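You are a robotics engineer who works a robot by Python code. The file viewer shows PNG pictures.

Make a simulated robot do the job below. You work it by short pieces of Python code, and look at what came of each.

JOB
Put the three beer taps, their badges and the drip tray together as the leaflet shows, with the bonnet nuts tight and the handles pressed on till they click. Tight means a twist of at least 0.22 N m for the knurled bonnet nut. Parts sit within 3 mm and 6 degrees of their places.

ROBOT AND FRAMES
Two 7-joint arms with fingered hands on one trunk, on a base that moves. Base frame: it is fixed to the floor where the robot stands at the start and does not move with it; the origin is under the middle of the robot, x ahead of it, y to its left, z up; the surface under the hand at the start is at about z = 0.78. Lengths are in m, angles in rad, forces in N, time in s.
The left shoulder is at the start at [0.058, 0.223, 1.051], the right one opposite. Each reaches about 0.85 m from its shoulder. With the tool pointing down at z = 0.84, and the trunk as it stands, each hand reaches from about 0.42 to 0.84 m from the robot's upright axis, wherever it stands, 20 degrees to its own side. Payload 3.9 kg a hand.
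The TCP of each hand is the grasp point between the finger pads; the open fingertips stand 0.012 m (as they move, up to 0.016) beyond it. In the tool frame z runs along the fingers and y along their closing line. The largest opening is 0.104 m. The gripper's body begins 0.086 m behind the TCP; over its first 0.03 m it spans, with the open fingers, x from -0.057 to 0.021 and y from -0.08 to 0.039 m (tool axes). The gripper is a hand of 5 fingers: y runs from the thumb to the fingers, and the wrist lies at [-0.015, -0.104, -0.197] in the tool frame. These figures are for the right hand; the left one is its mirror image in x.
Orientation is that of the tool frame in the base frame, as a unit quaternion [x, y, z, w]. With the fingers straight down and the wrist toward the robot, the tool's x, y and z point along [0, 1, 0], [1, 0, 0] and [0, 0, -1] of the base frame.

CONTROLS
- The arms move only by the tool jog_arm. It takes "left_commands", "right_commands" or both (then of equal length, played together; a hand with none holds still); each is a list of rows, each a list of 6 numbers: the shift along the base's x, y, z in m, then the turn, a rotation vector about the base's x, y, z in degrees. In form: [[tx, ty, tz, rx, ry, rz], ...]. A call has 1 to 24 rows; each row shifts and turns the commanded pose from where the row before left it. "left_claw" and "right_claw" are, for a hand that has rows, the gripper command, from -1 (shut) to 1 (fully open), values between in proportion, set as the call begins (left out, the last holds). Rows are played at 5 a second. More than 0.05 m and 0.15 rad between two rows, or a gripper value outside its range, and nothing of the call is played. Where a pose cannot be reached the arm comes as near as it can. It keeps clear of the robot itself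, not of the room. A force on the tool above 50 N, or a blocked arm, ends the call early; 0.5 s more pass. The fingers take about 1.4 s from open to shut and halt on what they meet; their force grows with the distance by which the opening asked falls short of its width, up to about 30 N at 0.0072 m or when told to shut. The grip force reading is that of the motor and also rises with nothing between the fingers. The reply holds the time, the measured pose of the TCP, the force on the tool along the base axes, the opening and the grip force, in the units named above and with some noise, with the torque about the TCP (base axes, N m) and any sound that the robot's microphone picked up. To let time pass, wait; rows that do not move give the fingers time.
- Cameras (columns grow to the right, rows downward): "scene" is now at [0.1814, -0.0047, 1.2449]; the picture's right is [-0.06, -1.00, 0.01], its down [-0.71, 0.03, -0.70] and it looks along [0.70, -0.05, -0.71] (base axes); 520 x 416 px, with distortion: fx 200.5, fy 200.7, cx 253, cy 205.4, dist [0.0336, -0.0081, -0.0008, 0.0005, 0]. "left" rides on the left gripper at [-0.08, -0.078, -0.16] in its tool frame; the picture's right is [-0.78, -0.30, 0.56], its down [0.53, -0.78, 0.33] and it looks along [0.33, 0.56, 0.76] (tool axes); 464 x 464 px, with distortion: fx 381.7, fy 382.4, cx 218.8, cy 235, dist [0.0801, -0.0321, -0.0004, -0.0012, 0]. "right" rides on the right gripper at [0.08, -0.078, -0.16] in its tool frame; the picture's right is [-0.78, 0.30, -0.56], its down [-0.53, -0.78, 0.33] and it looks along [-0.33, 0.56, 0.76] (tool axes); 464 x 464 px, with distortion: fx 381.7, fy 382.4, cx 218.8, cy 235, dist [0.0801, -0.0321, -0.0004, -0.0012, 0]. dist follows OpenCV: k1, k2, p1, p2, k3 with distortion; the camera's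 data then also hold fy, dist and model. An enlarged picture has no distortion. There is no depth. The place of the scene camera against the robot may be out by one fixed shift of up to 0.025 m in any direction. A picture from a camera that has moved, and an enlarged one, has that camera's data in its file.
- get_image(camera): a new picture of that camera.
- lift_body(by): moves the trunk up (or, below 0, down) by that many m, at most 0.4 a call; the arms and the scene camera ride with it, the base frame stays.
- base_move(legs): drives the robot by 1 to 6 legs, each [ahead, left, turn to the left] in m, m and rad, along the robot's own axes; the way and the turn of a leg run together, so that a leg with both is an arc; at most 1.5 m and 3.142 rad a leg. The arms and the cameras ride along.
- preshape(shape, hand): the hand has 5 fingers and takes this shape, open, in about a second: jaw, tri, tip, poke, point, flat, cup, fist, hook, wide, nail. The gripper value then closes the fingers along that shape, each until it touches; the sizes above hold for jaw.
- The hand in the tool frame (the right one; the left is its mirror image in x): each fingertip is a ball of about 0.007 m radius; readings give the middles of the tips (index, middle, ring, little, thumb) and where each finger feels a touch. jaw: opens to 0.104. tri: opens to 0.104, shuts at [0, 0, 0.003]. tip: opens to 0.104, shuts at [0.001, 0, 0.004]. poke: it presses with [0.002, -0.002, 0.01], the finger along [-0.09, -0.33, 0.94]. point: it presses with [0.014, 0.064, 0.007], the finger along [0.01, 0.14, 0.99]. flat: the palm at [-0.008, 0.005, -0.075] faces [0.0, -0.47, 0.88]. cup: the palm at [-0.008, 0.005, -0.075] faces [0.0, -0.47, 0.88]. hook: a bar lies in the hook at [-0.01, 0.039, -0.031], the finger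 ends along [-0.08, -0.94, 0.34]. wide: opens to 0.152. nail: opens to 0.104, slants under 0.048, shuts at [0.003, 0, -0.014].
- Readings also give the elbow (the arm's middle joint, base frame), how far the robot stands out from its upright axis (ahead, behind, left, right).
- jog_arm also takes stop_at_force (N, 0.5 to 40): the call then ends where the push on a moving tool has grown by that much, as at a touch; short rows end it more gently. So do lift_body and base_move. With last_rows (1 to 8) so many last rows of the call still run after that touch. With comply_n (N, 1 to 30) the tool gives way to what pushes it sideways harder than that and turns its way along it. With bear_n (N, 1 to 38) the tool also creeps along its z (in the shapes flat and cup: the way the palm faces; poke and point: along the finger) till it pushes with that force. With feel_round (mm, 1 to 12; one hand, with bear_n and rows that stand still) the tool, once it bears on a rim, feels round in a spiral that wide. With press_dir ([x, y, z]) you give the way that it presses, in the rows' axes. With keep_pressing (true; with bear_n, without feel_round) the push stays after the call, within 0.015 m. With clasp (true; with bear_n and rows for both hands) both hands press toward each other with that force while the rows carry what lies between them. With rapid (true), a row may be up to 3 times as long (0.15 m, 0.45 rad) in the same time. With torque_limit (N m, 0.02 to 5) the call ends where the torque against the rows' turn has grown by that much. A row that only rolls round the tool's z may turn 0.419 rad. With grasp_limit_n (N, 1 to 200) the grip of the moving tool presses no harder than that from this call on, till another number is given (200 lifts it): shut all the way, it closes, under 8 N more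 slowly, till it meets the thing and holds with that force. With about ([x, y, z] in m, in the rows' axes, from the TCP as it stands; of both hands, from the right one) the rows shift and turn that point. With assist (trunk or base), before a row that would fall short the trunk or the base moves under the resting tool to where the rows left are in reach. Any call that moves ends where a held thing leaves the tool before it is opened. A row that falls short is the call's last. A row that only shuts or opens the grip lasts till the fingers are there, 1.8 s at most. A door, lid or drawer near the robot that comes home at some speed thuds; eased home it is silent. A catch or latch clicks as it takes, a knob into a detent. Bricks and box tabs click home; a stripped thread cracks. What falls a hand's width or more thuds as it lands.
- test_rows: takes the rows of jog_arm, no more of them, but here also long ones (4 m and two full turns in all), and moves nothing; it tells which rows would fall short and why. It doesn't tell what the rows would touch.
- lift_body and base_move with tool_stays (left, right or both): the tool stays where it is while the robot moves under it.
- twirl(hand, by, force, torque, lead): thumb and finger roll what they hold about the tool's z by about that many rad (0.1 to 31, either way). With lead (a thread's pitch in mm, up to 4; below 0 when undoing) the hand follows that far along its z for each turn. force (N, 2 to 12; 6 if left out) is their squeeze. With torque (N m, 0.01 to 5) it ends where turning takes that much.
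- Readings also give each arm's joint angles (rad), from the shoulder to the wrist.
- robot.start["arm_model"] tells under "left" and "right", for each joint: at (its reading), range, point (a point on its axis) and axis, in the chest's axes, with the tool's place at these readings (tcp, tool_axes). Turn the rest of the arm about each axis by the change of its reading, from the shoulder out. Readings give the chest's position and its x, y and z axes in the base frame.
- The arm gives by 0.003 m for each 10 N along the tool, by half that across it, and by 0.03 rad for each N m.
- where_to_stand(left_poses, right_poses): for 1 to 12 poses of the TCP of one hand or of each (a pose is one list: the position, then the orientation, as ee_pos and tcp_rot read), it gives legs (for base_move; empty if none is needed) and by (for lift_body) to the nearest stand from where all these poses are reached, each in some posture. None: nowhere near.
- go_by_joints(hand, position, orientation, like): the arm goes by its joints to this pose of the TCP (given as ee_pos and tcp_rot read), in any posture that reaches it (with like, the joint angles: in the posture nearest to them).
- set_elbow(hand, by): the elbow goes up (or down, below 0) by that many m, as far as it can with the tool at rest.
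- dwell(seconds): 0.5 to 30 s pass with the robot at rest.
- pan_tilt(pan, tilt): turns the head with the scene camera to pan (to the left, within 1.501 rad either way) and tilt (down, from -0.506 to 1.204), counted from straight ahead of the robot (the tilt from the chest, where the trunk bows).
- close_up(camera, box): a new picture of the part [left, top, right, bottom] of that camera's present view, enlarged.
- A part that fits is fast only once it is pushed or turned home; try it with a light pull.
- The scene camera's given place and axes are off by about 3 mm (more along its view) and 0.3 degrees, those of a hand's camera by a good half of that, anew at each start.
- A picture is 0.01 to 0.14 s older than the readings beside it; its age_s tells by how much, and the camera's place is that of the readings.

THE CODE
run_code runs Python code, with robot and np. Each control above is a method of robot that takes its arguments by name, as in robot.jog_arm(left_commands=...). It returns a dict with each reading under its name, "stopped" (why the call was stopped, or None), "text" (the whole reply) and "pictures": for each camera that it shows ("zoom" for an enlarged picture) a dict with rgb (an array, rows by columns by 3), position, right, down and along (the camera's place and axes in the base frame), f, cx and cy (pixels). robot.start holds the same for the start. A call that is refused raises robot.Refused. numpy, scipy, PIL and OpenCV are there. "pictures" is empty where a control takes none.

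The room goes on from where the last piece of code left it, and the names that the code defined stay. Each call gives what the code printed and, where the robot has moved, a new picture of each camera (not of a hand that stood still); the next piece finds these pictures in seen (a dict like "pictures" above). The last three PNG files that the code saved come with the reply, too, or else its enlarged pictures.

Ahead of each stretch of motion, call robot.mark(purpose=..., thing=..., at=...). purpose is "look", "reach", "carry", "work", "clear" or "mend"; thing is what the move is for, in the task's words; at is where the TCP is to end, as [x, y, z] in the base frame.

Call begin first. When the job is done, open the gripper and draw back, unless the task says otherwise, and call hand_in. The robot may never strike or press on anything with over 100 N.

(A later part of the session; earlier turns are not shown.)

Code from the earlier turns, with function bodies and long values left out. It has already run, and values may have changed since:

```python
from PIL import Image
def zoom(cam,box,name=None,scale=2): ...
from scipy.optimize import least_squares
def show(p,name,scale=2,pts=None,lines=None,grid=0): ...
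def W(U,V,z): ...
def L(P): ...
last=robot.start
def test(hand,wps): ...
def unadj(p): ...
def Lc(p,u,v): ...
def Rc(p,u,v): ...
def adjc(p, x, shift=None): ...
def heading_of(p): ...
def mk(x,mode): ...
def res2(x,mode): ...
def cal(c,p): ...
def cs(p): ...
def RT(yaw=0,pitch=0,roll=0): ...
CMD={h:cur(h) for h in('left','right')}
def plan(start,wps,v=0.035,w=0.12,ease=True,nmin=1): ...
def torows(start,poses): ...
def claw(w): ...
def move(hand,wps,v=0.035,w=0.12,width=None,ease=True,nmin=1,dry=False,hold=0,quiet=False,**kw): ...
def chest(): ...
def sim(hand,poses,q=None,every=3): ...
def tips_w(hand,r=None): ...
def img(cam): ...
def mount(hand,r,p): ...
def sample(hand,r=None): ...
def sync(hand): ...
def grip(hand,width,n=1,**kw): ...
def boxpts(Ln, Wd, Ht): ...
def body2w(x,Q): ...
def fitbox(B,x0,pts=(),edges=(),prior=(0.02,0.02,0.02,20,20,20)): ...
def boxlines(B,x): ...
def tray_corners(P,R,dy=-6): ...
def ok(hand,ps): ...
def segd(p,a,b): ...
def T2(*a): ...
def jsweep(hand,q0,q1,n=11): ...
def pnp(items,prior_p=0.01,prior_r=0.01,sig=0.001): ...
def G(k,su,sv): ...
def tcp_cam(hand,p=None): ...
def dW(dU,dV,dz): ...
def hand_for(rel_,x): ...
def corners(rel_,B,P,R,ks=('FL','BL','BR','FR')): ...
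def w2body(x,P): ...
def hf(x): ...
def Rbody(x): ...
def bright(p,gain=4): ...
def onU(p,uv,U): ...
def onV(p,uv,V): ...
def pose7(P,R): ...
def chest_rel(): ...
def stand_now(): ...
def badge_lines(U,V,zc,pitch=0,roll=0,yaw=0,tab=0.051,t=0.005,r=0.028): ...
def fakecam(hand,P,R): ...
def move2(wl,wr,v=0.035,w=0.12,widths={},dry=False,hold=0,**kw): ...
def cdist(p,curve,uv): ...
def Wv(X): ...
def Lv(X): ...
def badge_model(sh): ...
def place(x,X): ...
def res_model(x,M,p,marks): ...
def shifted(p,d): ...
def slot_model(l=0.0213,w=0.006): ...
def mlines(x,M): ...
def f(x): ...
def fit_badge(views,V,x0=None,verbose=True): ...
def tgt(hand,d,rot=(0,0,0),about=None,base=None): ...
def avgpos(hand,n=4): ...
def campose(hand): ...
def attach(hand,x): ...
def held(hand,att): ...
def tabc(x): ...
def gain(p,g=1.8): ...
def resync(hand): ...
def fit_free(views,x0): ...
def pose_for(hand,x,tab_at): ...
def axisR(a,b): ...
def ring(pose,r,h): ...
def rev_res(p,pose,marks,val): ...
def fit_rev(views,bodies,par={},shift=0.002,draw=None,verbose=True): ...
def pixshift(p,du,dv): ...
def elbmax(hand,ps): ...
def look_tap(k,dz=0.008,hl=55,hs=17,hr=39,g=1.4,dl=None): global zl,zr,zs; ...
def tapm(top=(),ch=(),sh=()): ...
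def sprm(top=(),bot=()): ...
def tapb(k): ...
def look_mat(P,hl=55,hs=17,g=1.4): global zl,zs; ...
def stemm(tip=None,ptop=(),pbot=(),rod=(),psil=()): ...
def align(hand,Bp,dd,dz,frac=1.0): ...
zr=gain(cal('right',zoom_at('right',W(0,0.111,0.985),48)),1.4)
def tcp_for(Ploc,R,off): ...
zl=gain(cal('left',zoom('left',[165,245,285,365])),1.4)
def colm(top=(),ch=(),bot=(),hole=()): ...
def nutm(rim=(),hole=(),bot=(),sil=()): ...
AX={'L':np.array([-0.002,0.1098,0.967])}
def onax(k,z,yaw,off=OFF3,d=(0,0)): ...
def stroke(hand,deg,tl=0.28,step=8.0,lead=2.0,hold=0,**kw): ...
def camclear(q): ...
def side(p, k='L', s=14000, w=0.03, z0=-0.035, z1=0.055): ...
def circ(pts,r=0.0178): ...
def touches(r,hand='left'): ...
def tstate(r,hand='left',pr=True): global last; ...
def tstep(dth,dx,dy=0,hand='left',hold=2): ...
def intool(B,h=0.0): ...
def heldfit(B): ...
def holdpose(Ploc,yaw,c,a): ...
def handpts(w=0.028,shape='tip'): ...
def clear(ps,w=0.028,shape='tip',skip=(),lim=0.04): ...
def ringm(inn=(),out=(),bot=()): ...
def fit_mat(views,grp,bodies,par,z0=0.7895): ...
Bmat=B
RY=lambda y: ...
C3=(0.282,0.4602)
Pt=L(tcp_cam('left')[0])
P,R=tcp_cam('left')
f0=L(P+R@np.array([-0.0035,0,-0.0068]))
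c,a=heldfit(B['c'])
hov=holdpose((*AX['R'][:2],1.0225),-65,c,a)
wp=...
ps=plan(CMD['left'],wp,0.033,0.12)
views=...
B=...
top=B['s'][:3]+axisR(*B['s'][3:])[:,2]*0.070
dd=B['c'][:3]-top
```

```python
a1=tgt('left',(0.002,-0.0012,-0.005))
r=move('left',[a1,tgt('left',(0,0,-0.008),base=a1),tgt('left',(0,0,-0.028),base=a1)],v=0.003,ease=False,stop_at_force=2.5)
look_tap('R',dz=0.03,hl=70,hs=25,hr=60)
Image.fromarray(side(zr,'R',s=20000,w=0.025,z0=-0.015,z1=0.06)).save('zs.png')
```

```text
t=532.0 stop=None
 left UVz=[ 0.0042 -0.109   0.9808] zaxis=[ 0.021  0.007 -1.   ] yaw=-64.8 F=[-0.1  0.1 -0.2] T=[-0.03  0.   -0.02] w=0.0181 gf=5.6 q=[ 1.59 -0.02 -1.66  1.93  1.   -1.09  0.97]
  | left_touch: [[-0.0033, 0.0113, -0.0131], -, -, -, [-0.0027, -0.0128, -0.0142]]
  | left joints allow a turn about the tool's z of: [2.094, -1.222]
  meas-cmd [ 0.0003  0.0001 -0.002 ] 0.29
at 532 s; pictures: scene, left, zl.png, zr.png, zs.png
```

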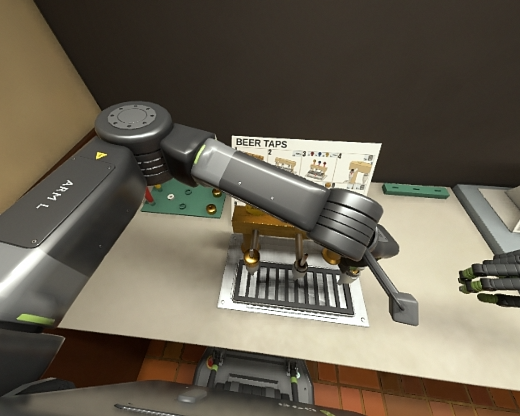

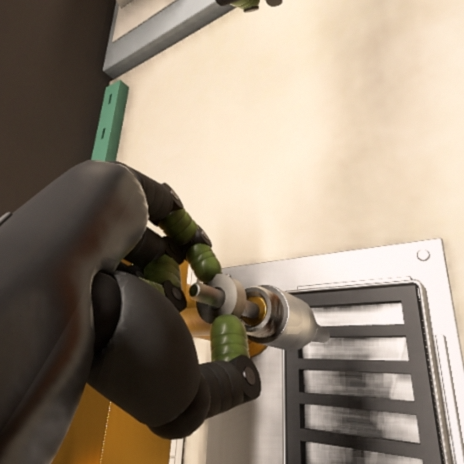

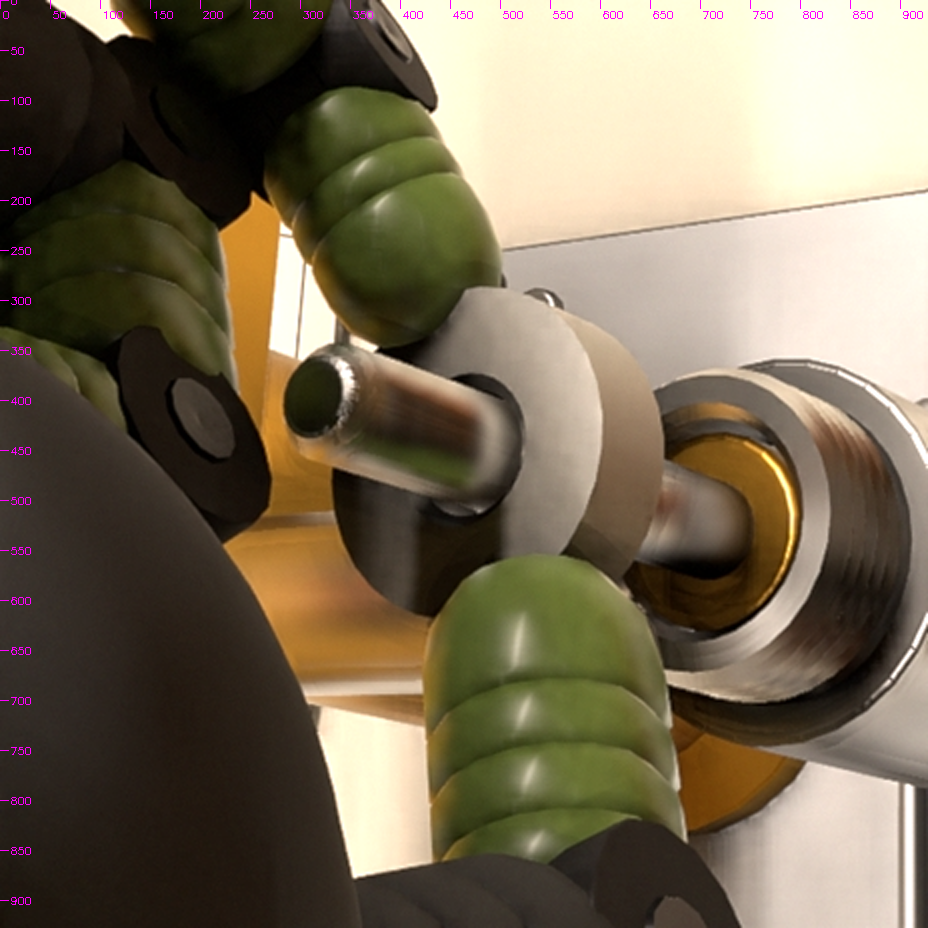

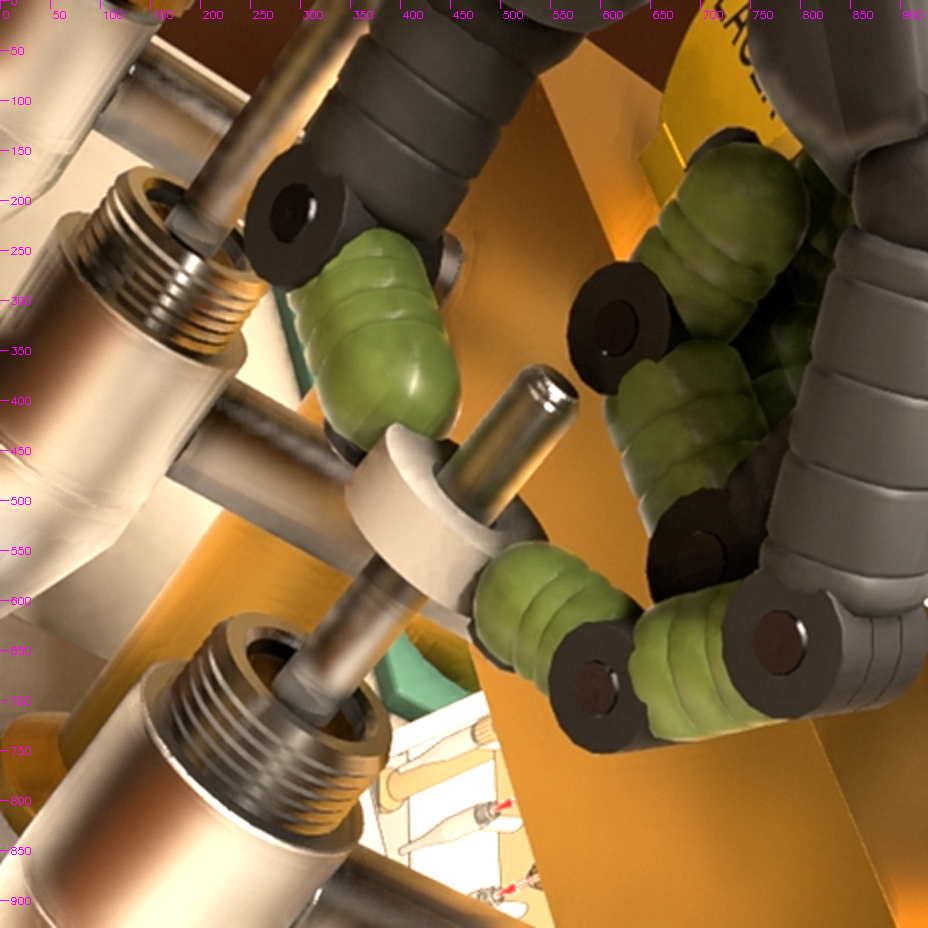

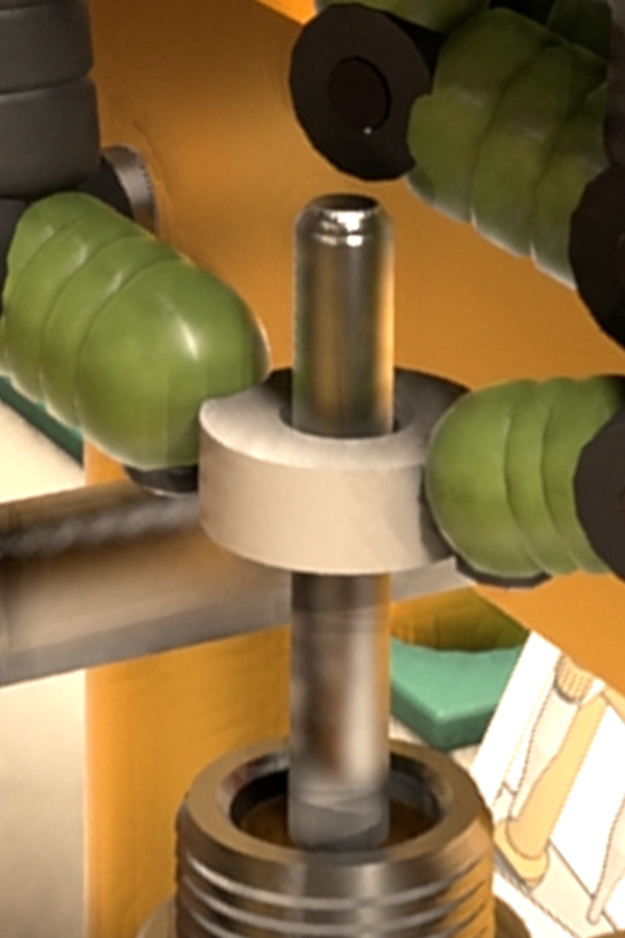

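```python
Pc=L(CMD['left'][0])
RC=RT(-12,0,28)
NPR=np.array([-0.0033,0,-0.0150])   # middle between the fingertip balls
g=tcp_for((*C3,0.7975),RC,NPR); gl=L(g); print(gl)
up=[(W(Pc[0],Pc[1],1.022),CMD['left'][1])]
wp=[(W(0.018,-0.05,1.045),RT(-65)),(W(0.038,0.08,1.056),RT(-61)),(W(0.08,0.195,1.052),RT(-52,0,4)),(W(0.175,0.30,1.0),RT(-33,0,14)),(W(0.255,0.40,0.91),RT(-16,0,25)),(W(gl[0]-0.003,gl[1]-0.012,0.85),RC),(g+[0,0,0.022],RC)]
ps=plan(CMD['left'],up+wp,0.033,0.12); print(len(ps),clear(ps+[(g,RC)],w=0.036,skip=('rodR',)))
if ok('left',ps) and elbmax('left',ps)<0.605:
    robot.mark(purpose='clear',thing='collar',at=list(map(float,up[0][0])))
    r=move('left',[tgt('left',(0,0,0.004)),tgt('left',(0,0,0.012))],v=0.003,ease=False,width=0.036)
    look_tap('R',dz=0.01,hl=70,hs=25,hr=60)
```

```text
[0.2841 0.4699 0.7858]
26 {'yellow': (0.015, 'little', 25), 'red': (0.017, 'body', 26), 'rodL': (0.036, 'thumb', 7), 'bY': (0.005, 'index', 9), 'bB': (0.032, 'index', 6), 'bR': (0.017, 'little', 0), 'rodM': (0.025, 'thumb', 4)}
elbow V max 0.584 (worst posture 0.584)
t=533.4 stop=None
 left UVz=[ 0.0046 -0.111   0.9925] zaxis=[ 0.021  0.007 -1.   ] yaw=-64.8 F=[-0.1 -1.2  0.3] T=[ 0.    0.02 -0.01] w=0.0357 gf=0.1 q=[ 1.61 -0.02 -1.63  1.93  1.03 -1.1   0.96]
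  | left joints allow a turn about the tool's z of: [2.094, -1.222]
  meas-cmd [ 0.0007 -0.0019 -0.0023] 0.29
at 533 s; pictures: scene, left, zl.png, zs.png, zr.png
```

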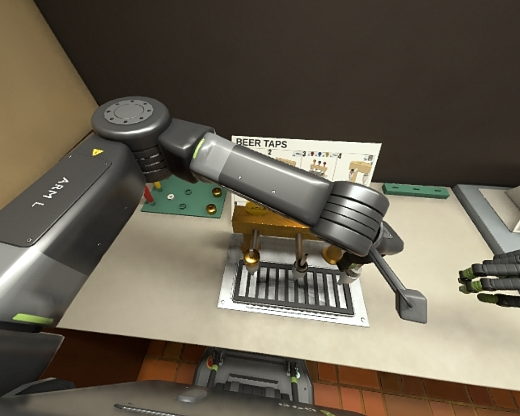

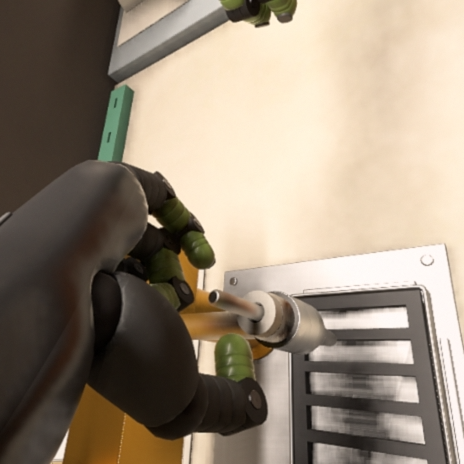

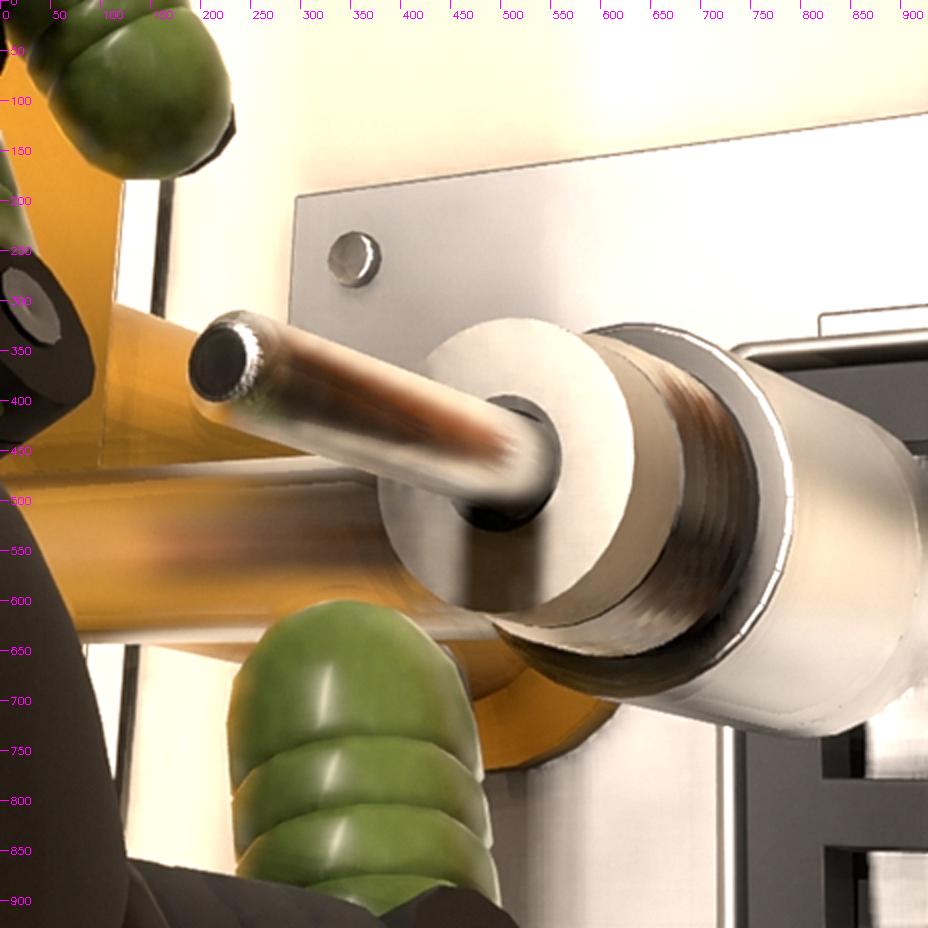

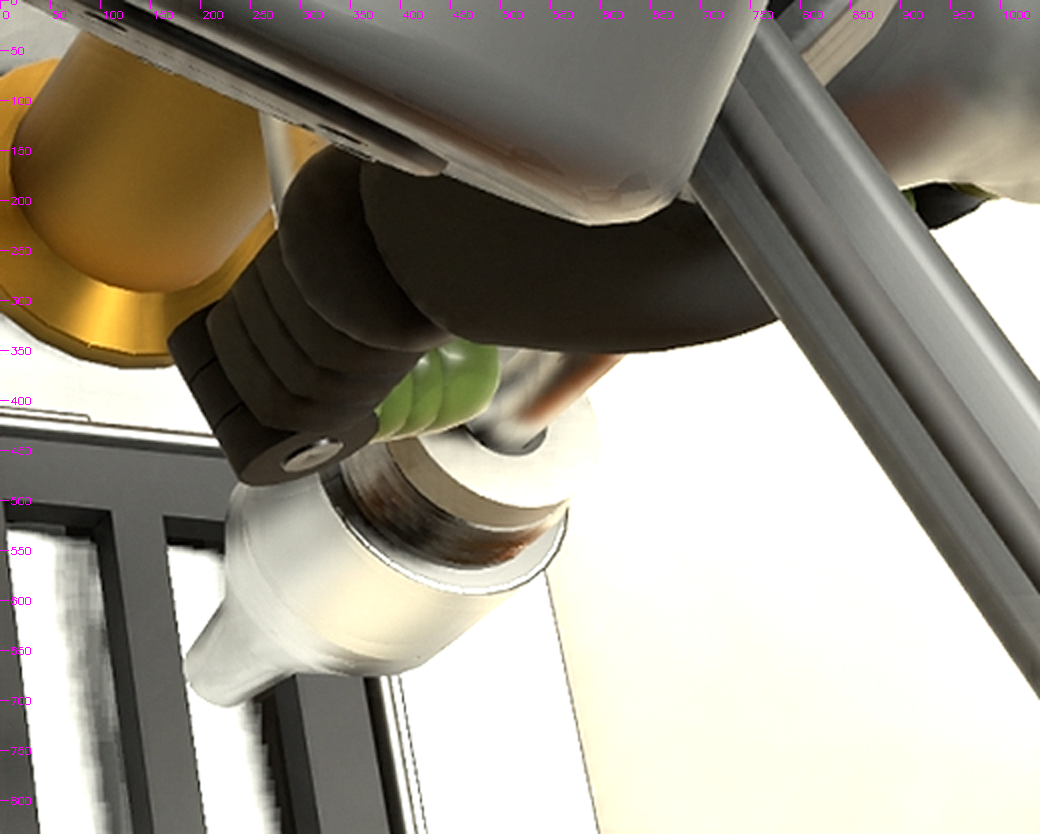

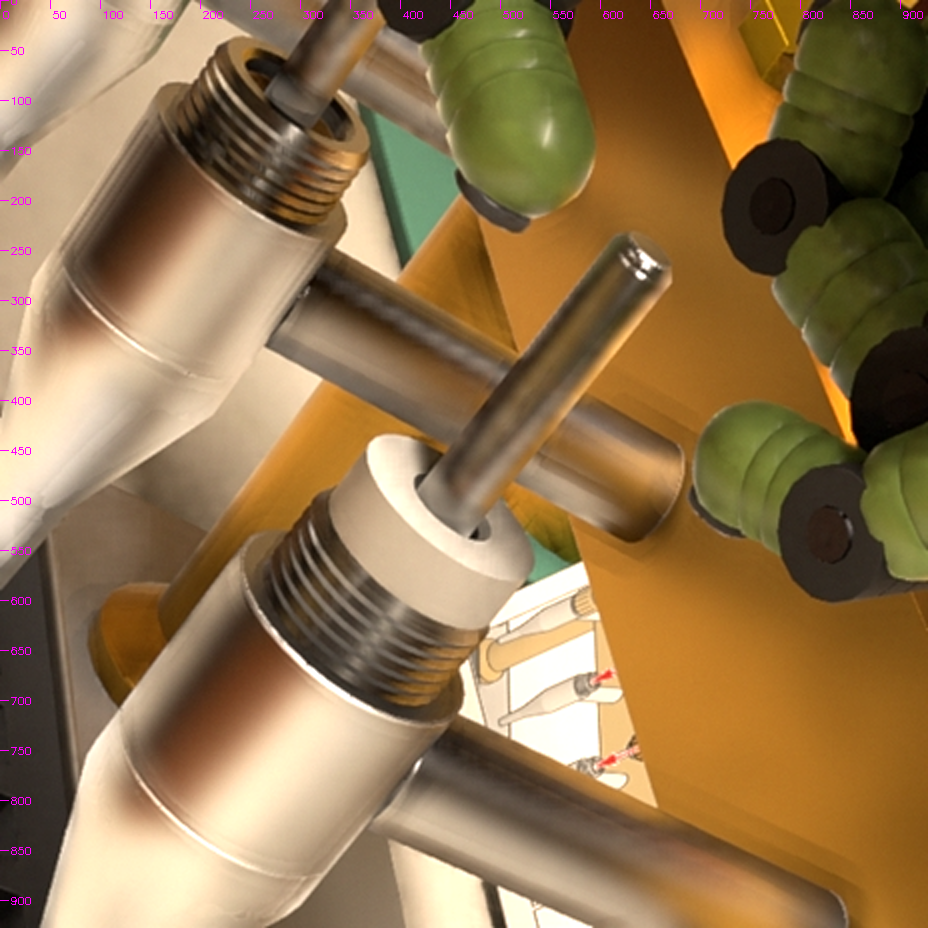

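```python
RC=RT(-12,0,25)
g=tcp_for((*C3,0.7975),RC,NPR); gl=L(g)
wp=[(W(Pc[0],Pc[1],1.022),CMD['left'][1]),(W(0.015,-0.05,1.047),RT(-65)),(W(0.033,0.08,1.06),RT(-61)),(W(0.07,0.20,1.058),RT(-52,0,4)),(W(0.175,0.30,1.0),RT(-33,0,13)),(W(0.255,0.40,0.91),RT(-16,0,23)),(W(gl[0]-0.003,gl[1]-0.014,0.85),RC),(g+[0,0,0.022],RC)]
ps=plan(CMD['left'],wp,0.033,0.12); print(len(ps),clear(ps+[(g,RC)],w=0.036,skip=('rodR',)))
if ok('left',ps) and elbmax('left',ps)<0.605:
    robot.mark(purpose='reach',thing='collar',at=list(map(float,g)))
    r=move('left',wp,v=0.033)
    look_mat((*C3,0.80),hl=75,hs=25,g=1.3)
    print(np.round(last['left_fingertips'],4))
```

```text
26 {'yellow': (0.012, 'little', 25), 'red': (0.012, 'body', 26), 'rodL': (0.037, 'thumb', 7), 'bY': (0.015, 'index', 9), 'bB': (0.035, 'index', 5), 'bR': (0.024, 'little', 0), 'rodM': (0.025, 'thumb', 3)}
elbow V max 0.586 (worst posture 0.586)
t=539.5 stop=None
 left UVz=[0.2842 0.4703 0.8031] zaxis=[ 0.09   0.414 -0.906] yaw=-11.8 F=[ 0.4 -0.2 -0.5] T=[-0.02 -0.01 -0.04] w=0.0357 gf=0.1 q=[ 1.23  0.92 -1.72  1.46  0.51 -0.78  0.78]
  | left joints allow a turn about the tool's z of: [0.524, -2.269]
  meas-cmd [ 0.0002  0.001  -0.0042] 0.27
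[[-0.0019  0.025  -0.0145]
 [ 0.0094 -0.004  -0.0474]
 [ 0.026  -0.0067 -0.0555]
 [ 0.0362 -0.0077 -0.0623]
 [-0.0021 -0.0251 -0.0146]]
at 540 s; pictures: scene, left, zl.png, zs.png
```

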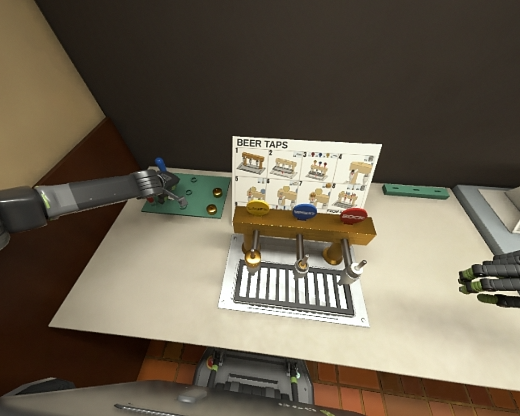

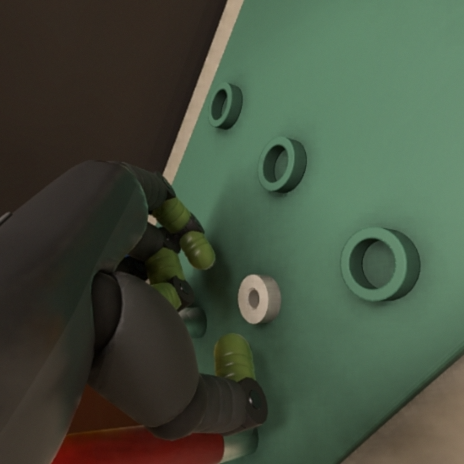

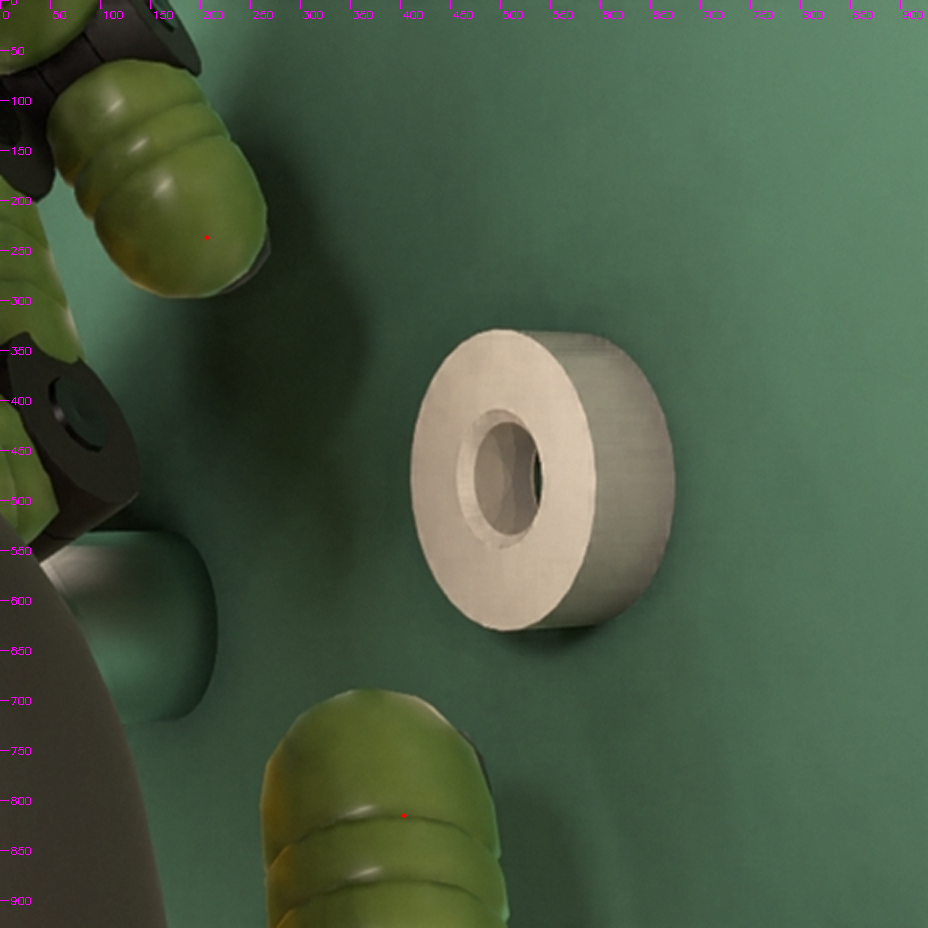

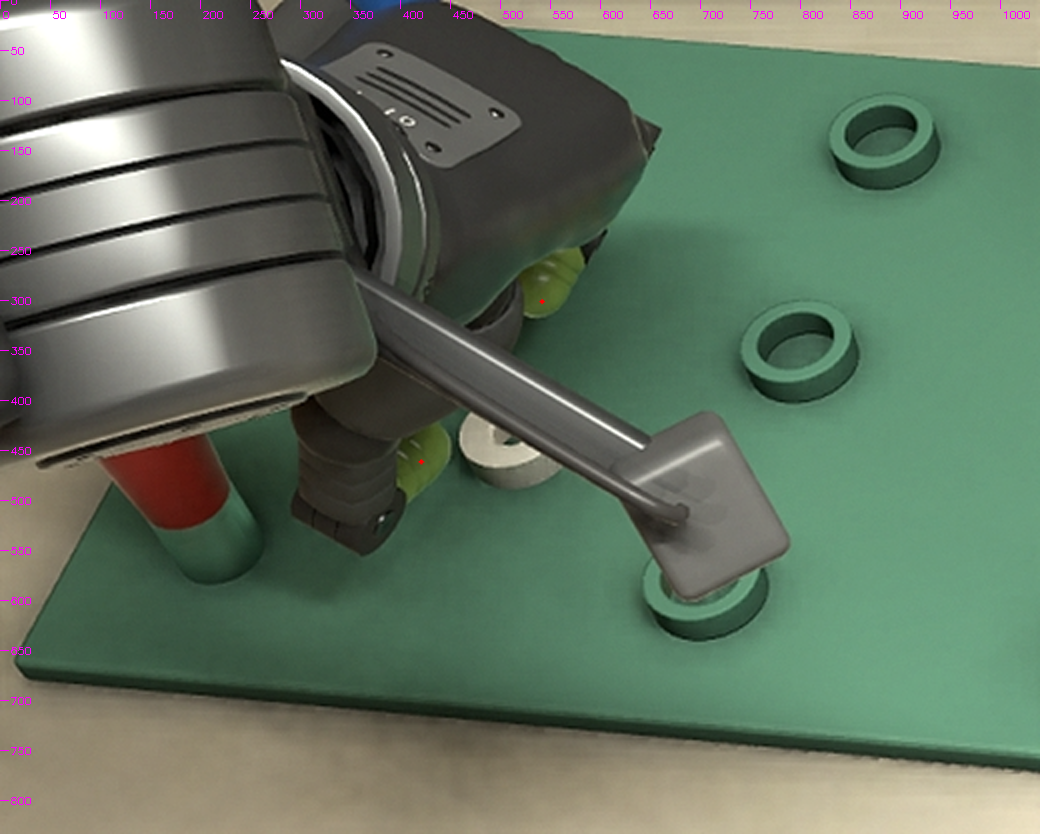

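```python
za=gain(cal('left',zoom('left',[190,70,330,210])),1.6); show(za,'a.png',2,grid=50)
```

```text
at 540 s; pictures: a.png
```

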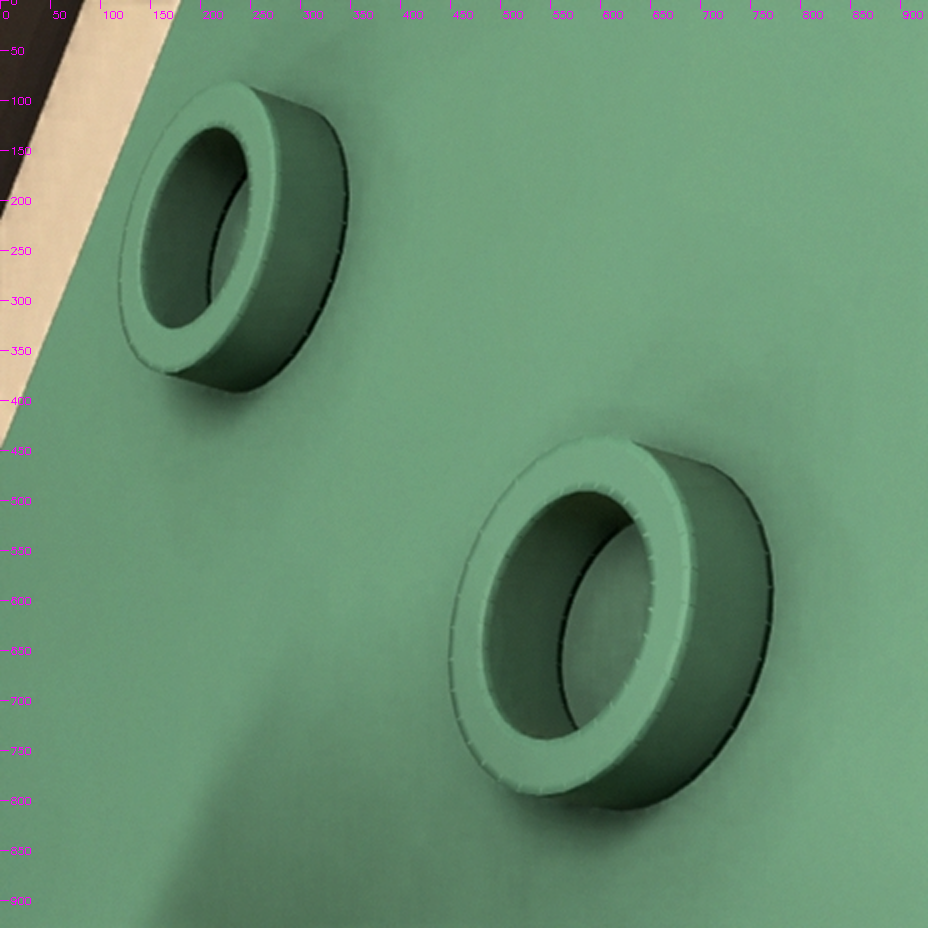

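```python
def reg(views,Bm,Pv={'ri':0.009,'ro':0.0129,'hr':0.0076}):
    val=lambda a:(Pv[a] if isinstance(a,str) else a)
    def f(x):
        r=[]
        for p,ms_ in views:
            for b,mk_ in ms_.items(): r+=rev_res(shifted(p,x),Bm[b],mk_,val)
        return np.array(r)
    s=least_squares(f,np.zeros(3),x_scale=0.001,loss='soft_l1',f_scale=2); print('shift',np.round(s.x,4),'rms',np.sqrt(np.mean(s.fun**2)).round(2)); return s.x
vv=[(za,{'r1':ringm(inn=[(217,127),(172,165),(141,260),(150,310),(174,329),(215,298),(248,200),(243,150)],bot=[(348,200),(335,130),(325,300),(285,365),(240,392)]),
         'r2':ringm(inn=[(588,491),(520,535),(484,640),(500,712),(548,740),(615,700),(654,590),(638,520)],out=[(450,660),(490,515),(485,770),(540,795)],bot=[(773,595),(755,510),(745,710),(690,785),(625,810)])}),
    (zl,{'c3':colm(top=[(500,329),(440,370),(411,480),(440,587),(505,631),(568,590),(596,480),(570,375)],bot=[(675,480),(655,385),(655,575)])})]
sh=reg(vv,Bmat)
P,R=tcp_cam('left'); pin=L(P+R@NPR)+sh; d=Bmat['c3'][:3]-pin; print('pinch',pin,'collar - pinch',np.round(d,4))
```

```text
shift [-0.0004  0.0003  0.0002] rms 1.48
pinch [0.2832 0.4615 0.8178] collar - pinch [-0.0012 -0.0013 -0.0283]
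at 540 s; pictures: none, as the robot has not moved
```

```python
a1=tgt('left',(d[0],d[1],-0.010))
r=move('left',[a1,tgt('left',(0,0,-0.014),base=a1)],v=0.003,ease=False,stop_at_force=3)
print(np.round(last['left_fingertips'],4)); print('ball heights',np.round(Lv(tips_w('left'))[[0,4]],4))
look_mat((*C3,0.795),hl=75,hs=25,g=1.5)
```

```text
t=542.1 stop=stopped in row 9 (left hand): the force on the tool changed by as much as was asked; the commanded pose now lies on the row's line, as far along as the tool got
 left UVz=[0.2839 0.4688 0.7839] zaxis=[ 0.092  0.412 -0.907] yaw=-11.9 F=[ 0.9 -0.3  0.6] T=[0.   0.02 0.02] w=0.0360 gf=0.0 q=[ 1.18  0.9  -1.72  1.42  0.47 -0.76  0.81]
  | left_touch: [[-0.0052, 0.0212, -0.0059], -, -, -, -]
  | left joints allow a turn about the tool's z of: [0.524, -2.094]
  | stopped in row 9 (left hand): the force on the tool changed by as much as was asked; the commanded pose now lies on the row's line, as far along as the tool got
  meas-cmd [0. 0. 0.] 0.0
[[-0.0019  0.025  -0.0145]
 [ 0.0094 -0.004  -0.0474]
 [ 0.026  -0.0067 -0.0555]
 [ 0.0362 -0.0077 -0.0623]
 [-0.0021 -0.0251 -0.0146]]
ball heights [[0.3067 0.4561 0.7964]
 [0.2576 0.4661 0.7961]]
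at 542 s; pictures: scene, left, zl.png, zs.png
```

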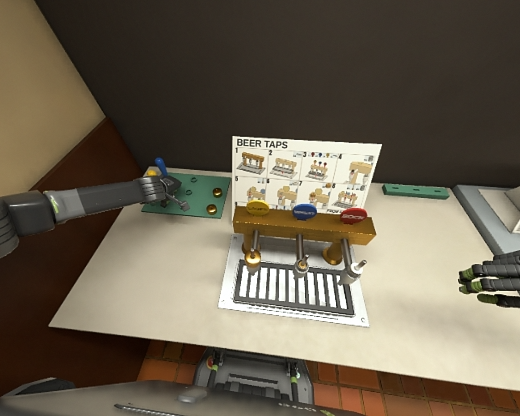

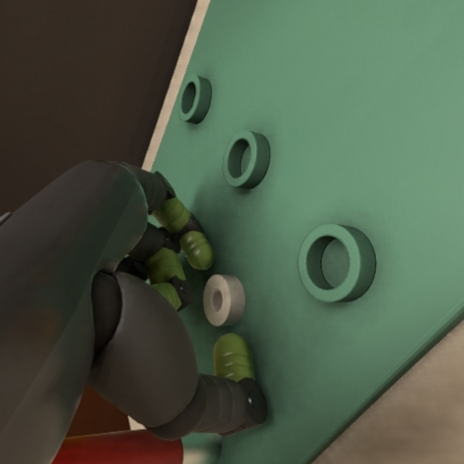

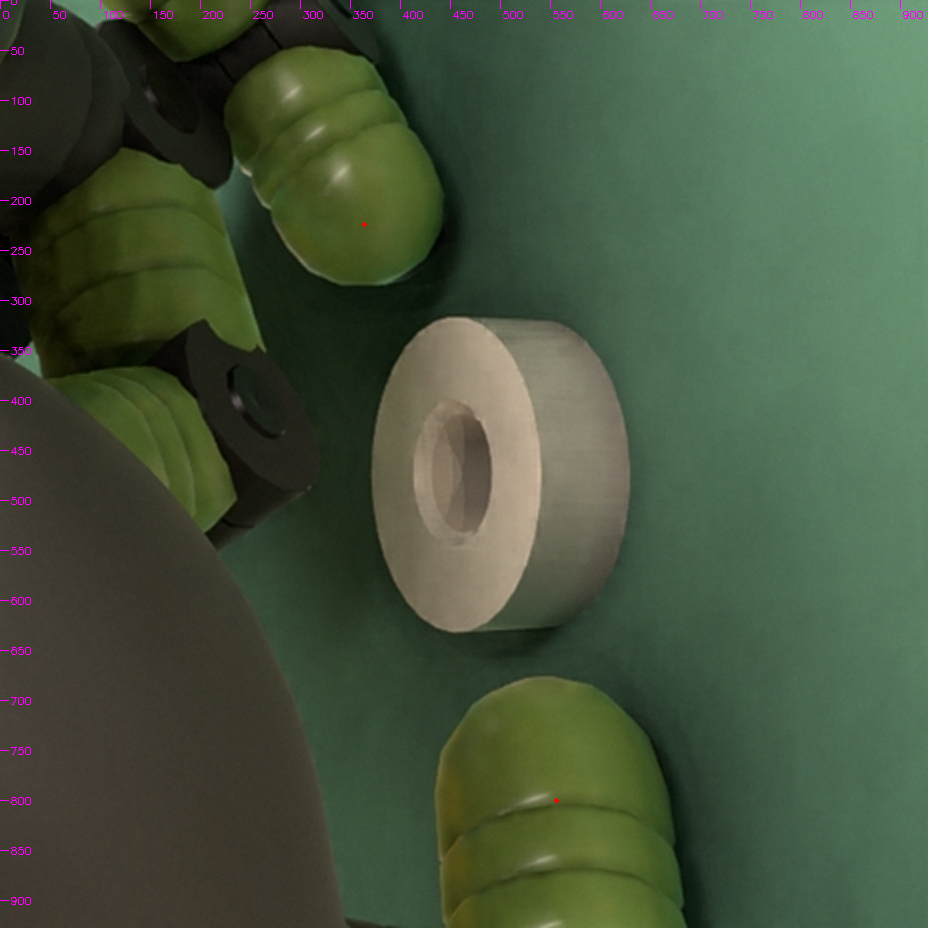

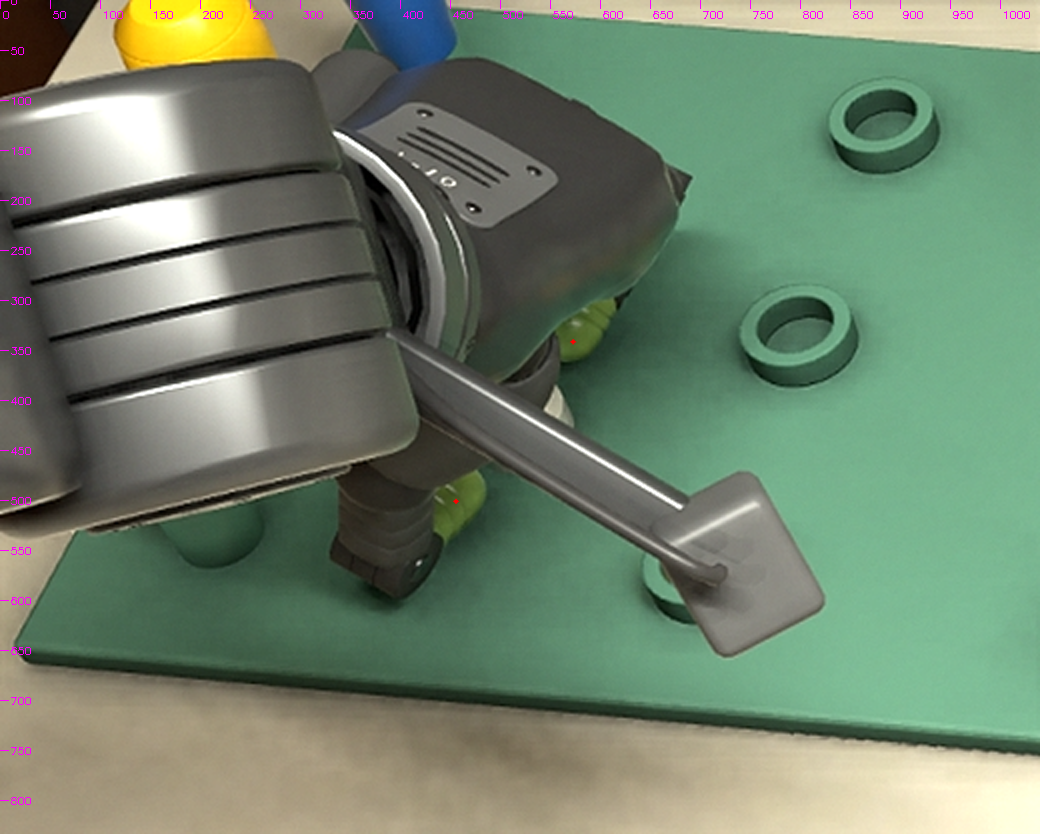

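```python
r=grip('left',0,n=6,grasp_limit_n=5,bear_n=4,press_dir=[0,0,-1]); resync('left')
print(np.round(last['left_fingertips'],4))
BOX=[165,245,280,360]
i0=gain(cal('left',zoom('left',BOX)),1.7)
robot.mark(purpose='carry',thing='collar',at=list(map(float,W(*AX['M'][:2],0.99))))
r=move('left',[tgt('left',(0,-0.001,0.02))],v=0.007,ease=False)
i1=gain(cal('left',zoom('left',BOX)),1.7); show(i1,'zl.png',2,grid=50)
Image.fromarray(np.hstack([i0['rgb'],i1['rgb']]).astype(np.uint8)).resize((1392,696)).save('cmp.png')
print(np.round(last['left_fingertips'],4))
```

```text
t=544.0 stop=None
 left UVz=[0.284  0.4684 0.7838] zaxis=[ 0.09   0.413 -0.906] yaw=-11.7 F=[1.  0.7 4.3] T=[-0.05 -0.03  0.  ] w=0.0185 gf=5.1 q=[ 1.18  0.9  -1.71  1.42  0.47 -0.76  0.82]
  | left_mean force: [0.75, 0.6, 4.32]
  | left_touch: [[-0.0033, 0.0106, -0.0115], -, -, -, [-0.002, -0.0119, -0.0127]]
  | right_mean force: [-0.13, 0.02, 0.12]
  | left joints allow a turn about the tool's z of: [0.524, -2.094]
[[-0.0034  0.0162 -0.014 ]
 [ 0.0088 -0.0042 -0.0548]
 [ 0.0247 -0.0068 -0.0622]
 [ 0.0359 -0.0066 -0.0672]
 [-0.0027 -0.018  -0.015 ]]
t=545.1 stop=None
 left UVz=[0.2824 0.4668 0.8033] zaxis=[ 0.091  0.416 -0.905] yaw=-11.8 F=[-0.4 -0.6  0.1] T=[-0.02 -0.05  0.03] w=0.0188 gf=3.3 q=[ 1.21  0.92 -1.7   1.46  0.5  -0.8   0.78]
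  | left_touch: [[-0.003, 0.0113, -0.0138], -, -, -, [-0.0034, -0.0129, -0.0132]]
  | left joints allow a turn about the tool's z of: [1.745, -2.269]
  meas-cmd [-0.0017 -0.0002 -0.0012] 0.2
[[-0.0034  0.0162 -0.014 ]
 [ 0.0094 -0.0033 -0.0537]
 [ 0.0253 -0.0059 -0.0613]
 [ 0.0363 -0.0053 -0.0668]
 [-0.0015 -0.0186 -0.0146]]
at 545 s; pictures: scene, left, zl.png, cmp.png
```

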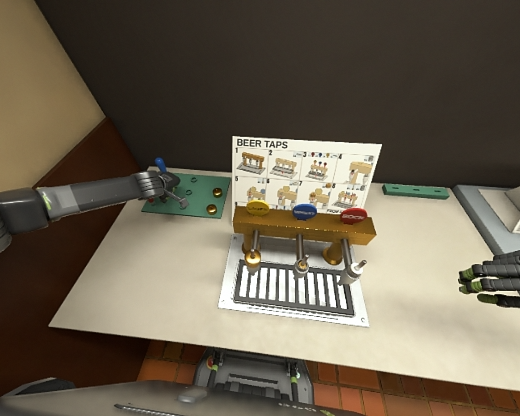

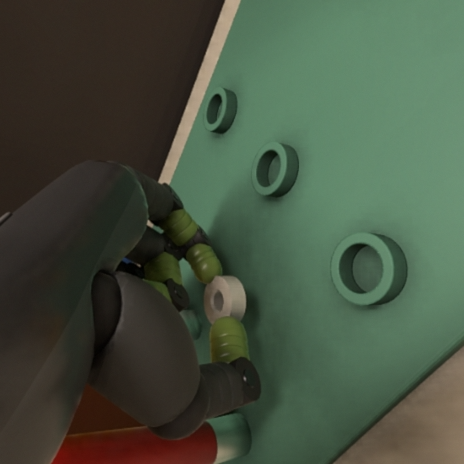

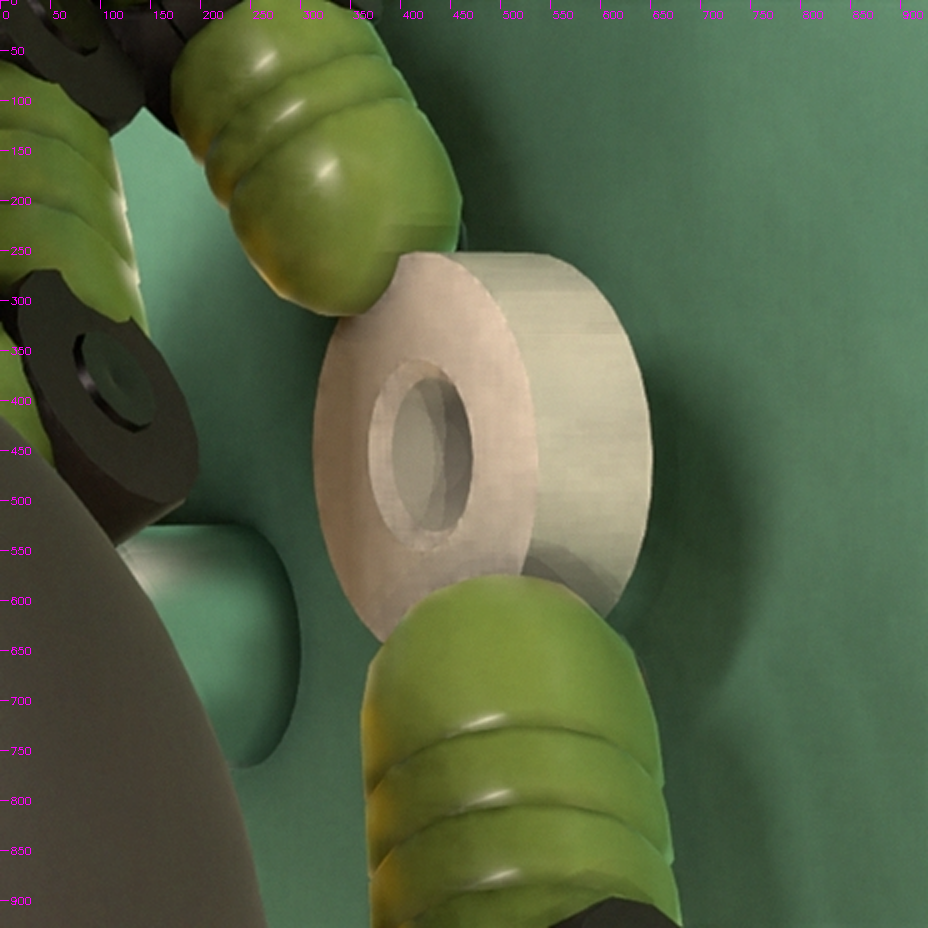

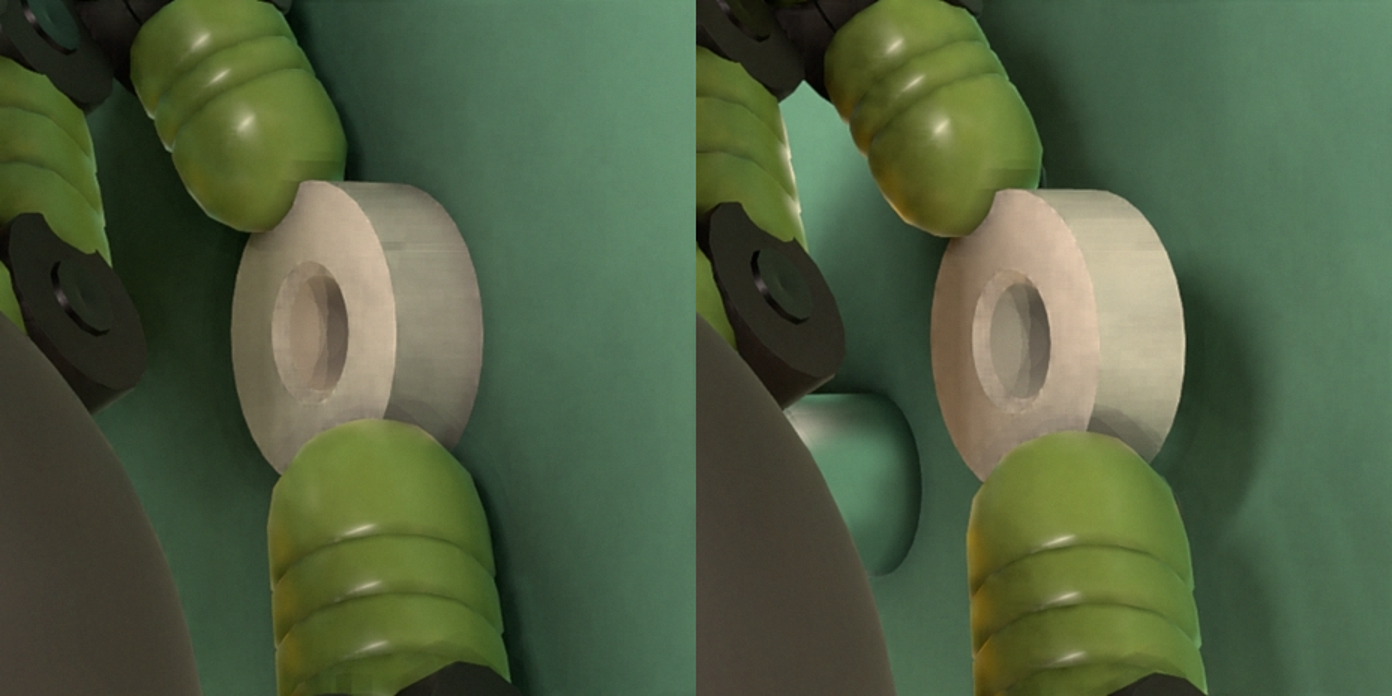

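```python
views=[(i1,{'c':colm(top=[(420,251),(470,270),(520,350),(538,450),(530,540),(338,320),(318,390),(313,460),(340,575),(380,638)],bot=[(652,455),(635,350),(590,275),(540,253),(635,565),(612,612)],ch=[(420,358),(368,455),(422,550)])})]
P,R=tcp_cam('left'); f0=L(P+R@np.array([-0.0033,-0.0005,-0.0146]))-[0,0,0.0085]
B,Pv,S=fit_rev(views,{'c':([*f0,0,0],[0.00002,0.00002,0.002,0.1,0.1])}); c,a=heldfit(B['c']); print(np.round(c,4),np.round(np.degrees(np.arcsin(a[:2])),1))
hov=holdpose((*AX['M'][:2],1.0215),-110,c,a); print(L(hov[0]))
RY=lambda y:holdpose((0,0,0),y,c,a)[1]
wp=[(W(0.279,0.452,0.85),RY(-13)),(W(0.26,0.395,0.925),RY(-24)),(W(0.20,0.29,1.015),RY(-52)),(W(0.115,0.185,1.072),RY(-82)),(W(0.06,0.09,1.068),RY(-101)),(W(0.014,0.016,1.04),RY(-109)),hov]
ps=plan(CMD['left'],wp,0.033,0.12); print(len(ps),clear(ps,w=0.02,skip=('rodM',)))
if ok('left',ps) and elbmax('left',ps)<0.605:
    r=move('left',wp,v=0.033)
    if not r['stopped']:
        look_tap('M',dz=0.045,hl=70,hs=25,hr=42)
        Image.fromarray(side(zr,'M',s=28000,w=0.025,z0=0.02,z1=0.075)).save('zs.png')
```

```text
c [0.2832 0.4589 0.8074] lean deg [-0.9  1.5]
{} shifts [] rms 2.38
[-0.0067 -0.0005 -0.0073] [-26.3   0.9]
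[ 0.0063 -0.003   1.0179]
22 {'yellow': (0.018, 'little', 0), 'red': (0.03, 'thumb', 0), 'bY': (0.017, 'thumb', 16)}
elbow V max 0.580 (worst posture 0.580)
t=549.9 stop=None
 left UVz=[ 0.0072 -0.0043  1.016 ] zaxis=[ 0.428 -0.134 -0.894] yaw=-109.8 F=[-0.2 -0.2 -0.2] T=[-0.01  0.02 -0.02] w=0.0184 gf=2.9 q=[ 1.62  0.38 -1.62  2.27  1.11 -0.89 -0.01]
  | left_touch: [[-0.0028, 0.0105, -0.0142], -, -, -, [-0.0031, -0.0116, -0.0134]]
  | left joints allow a turn about the tool's z of: [2.967, -1.396]
  meas-cmd [ 0.0009 -0.0013 -0.0019] 0.45
at 550 s; pictures: scene, left, zl.png, zr.png, zs.png
```

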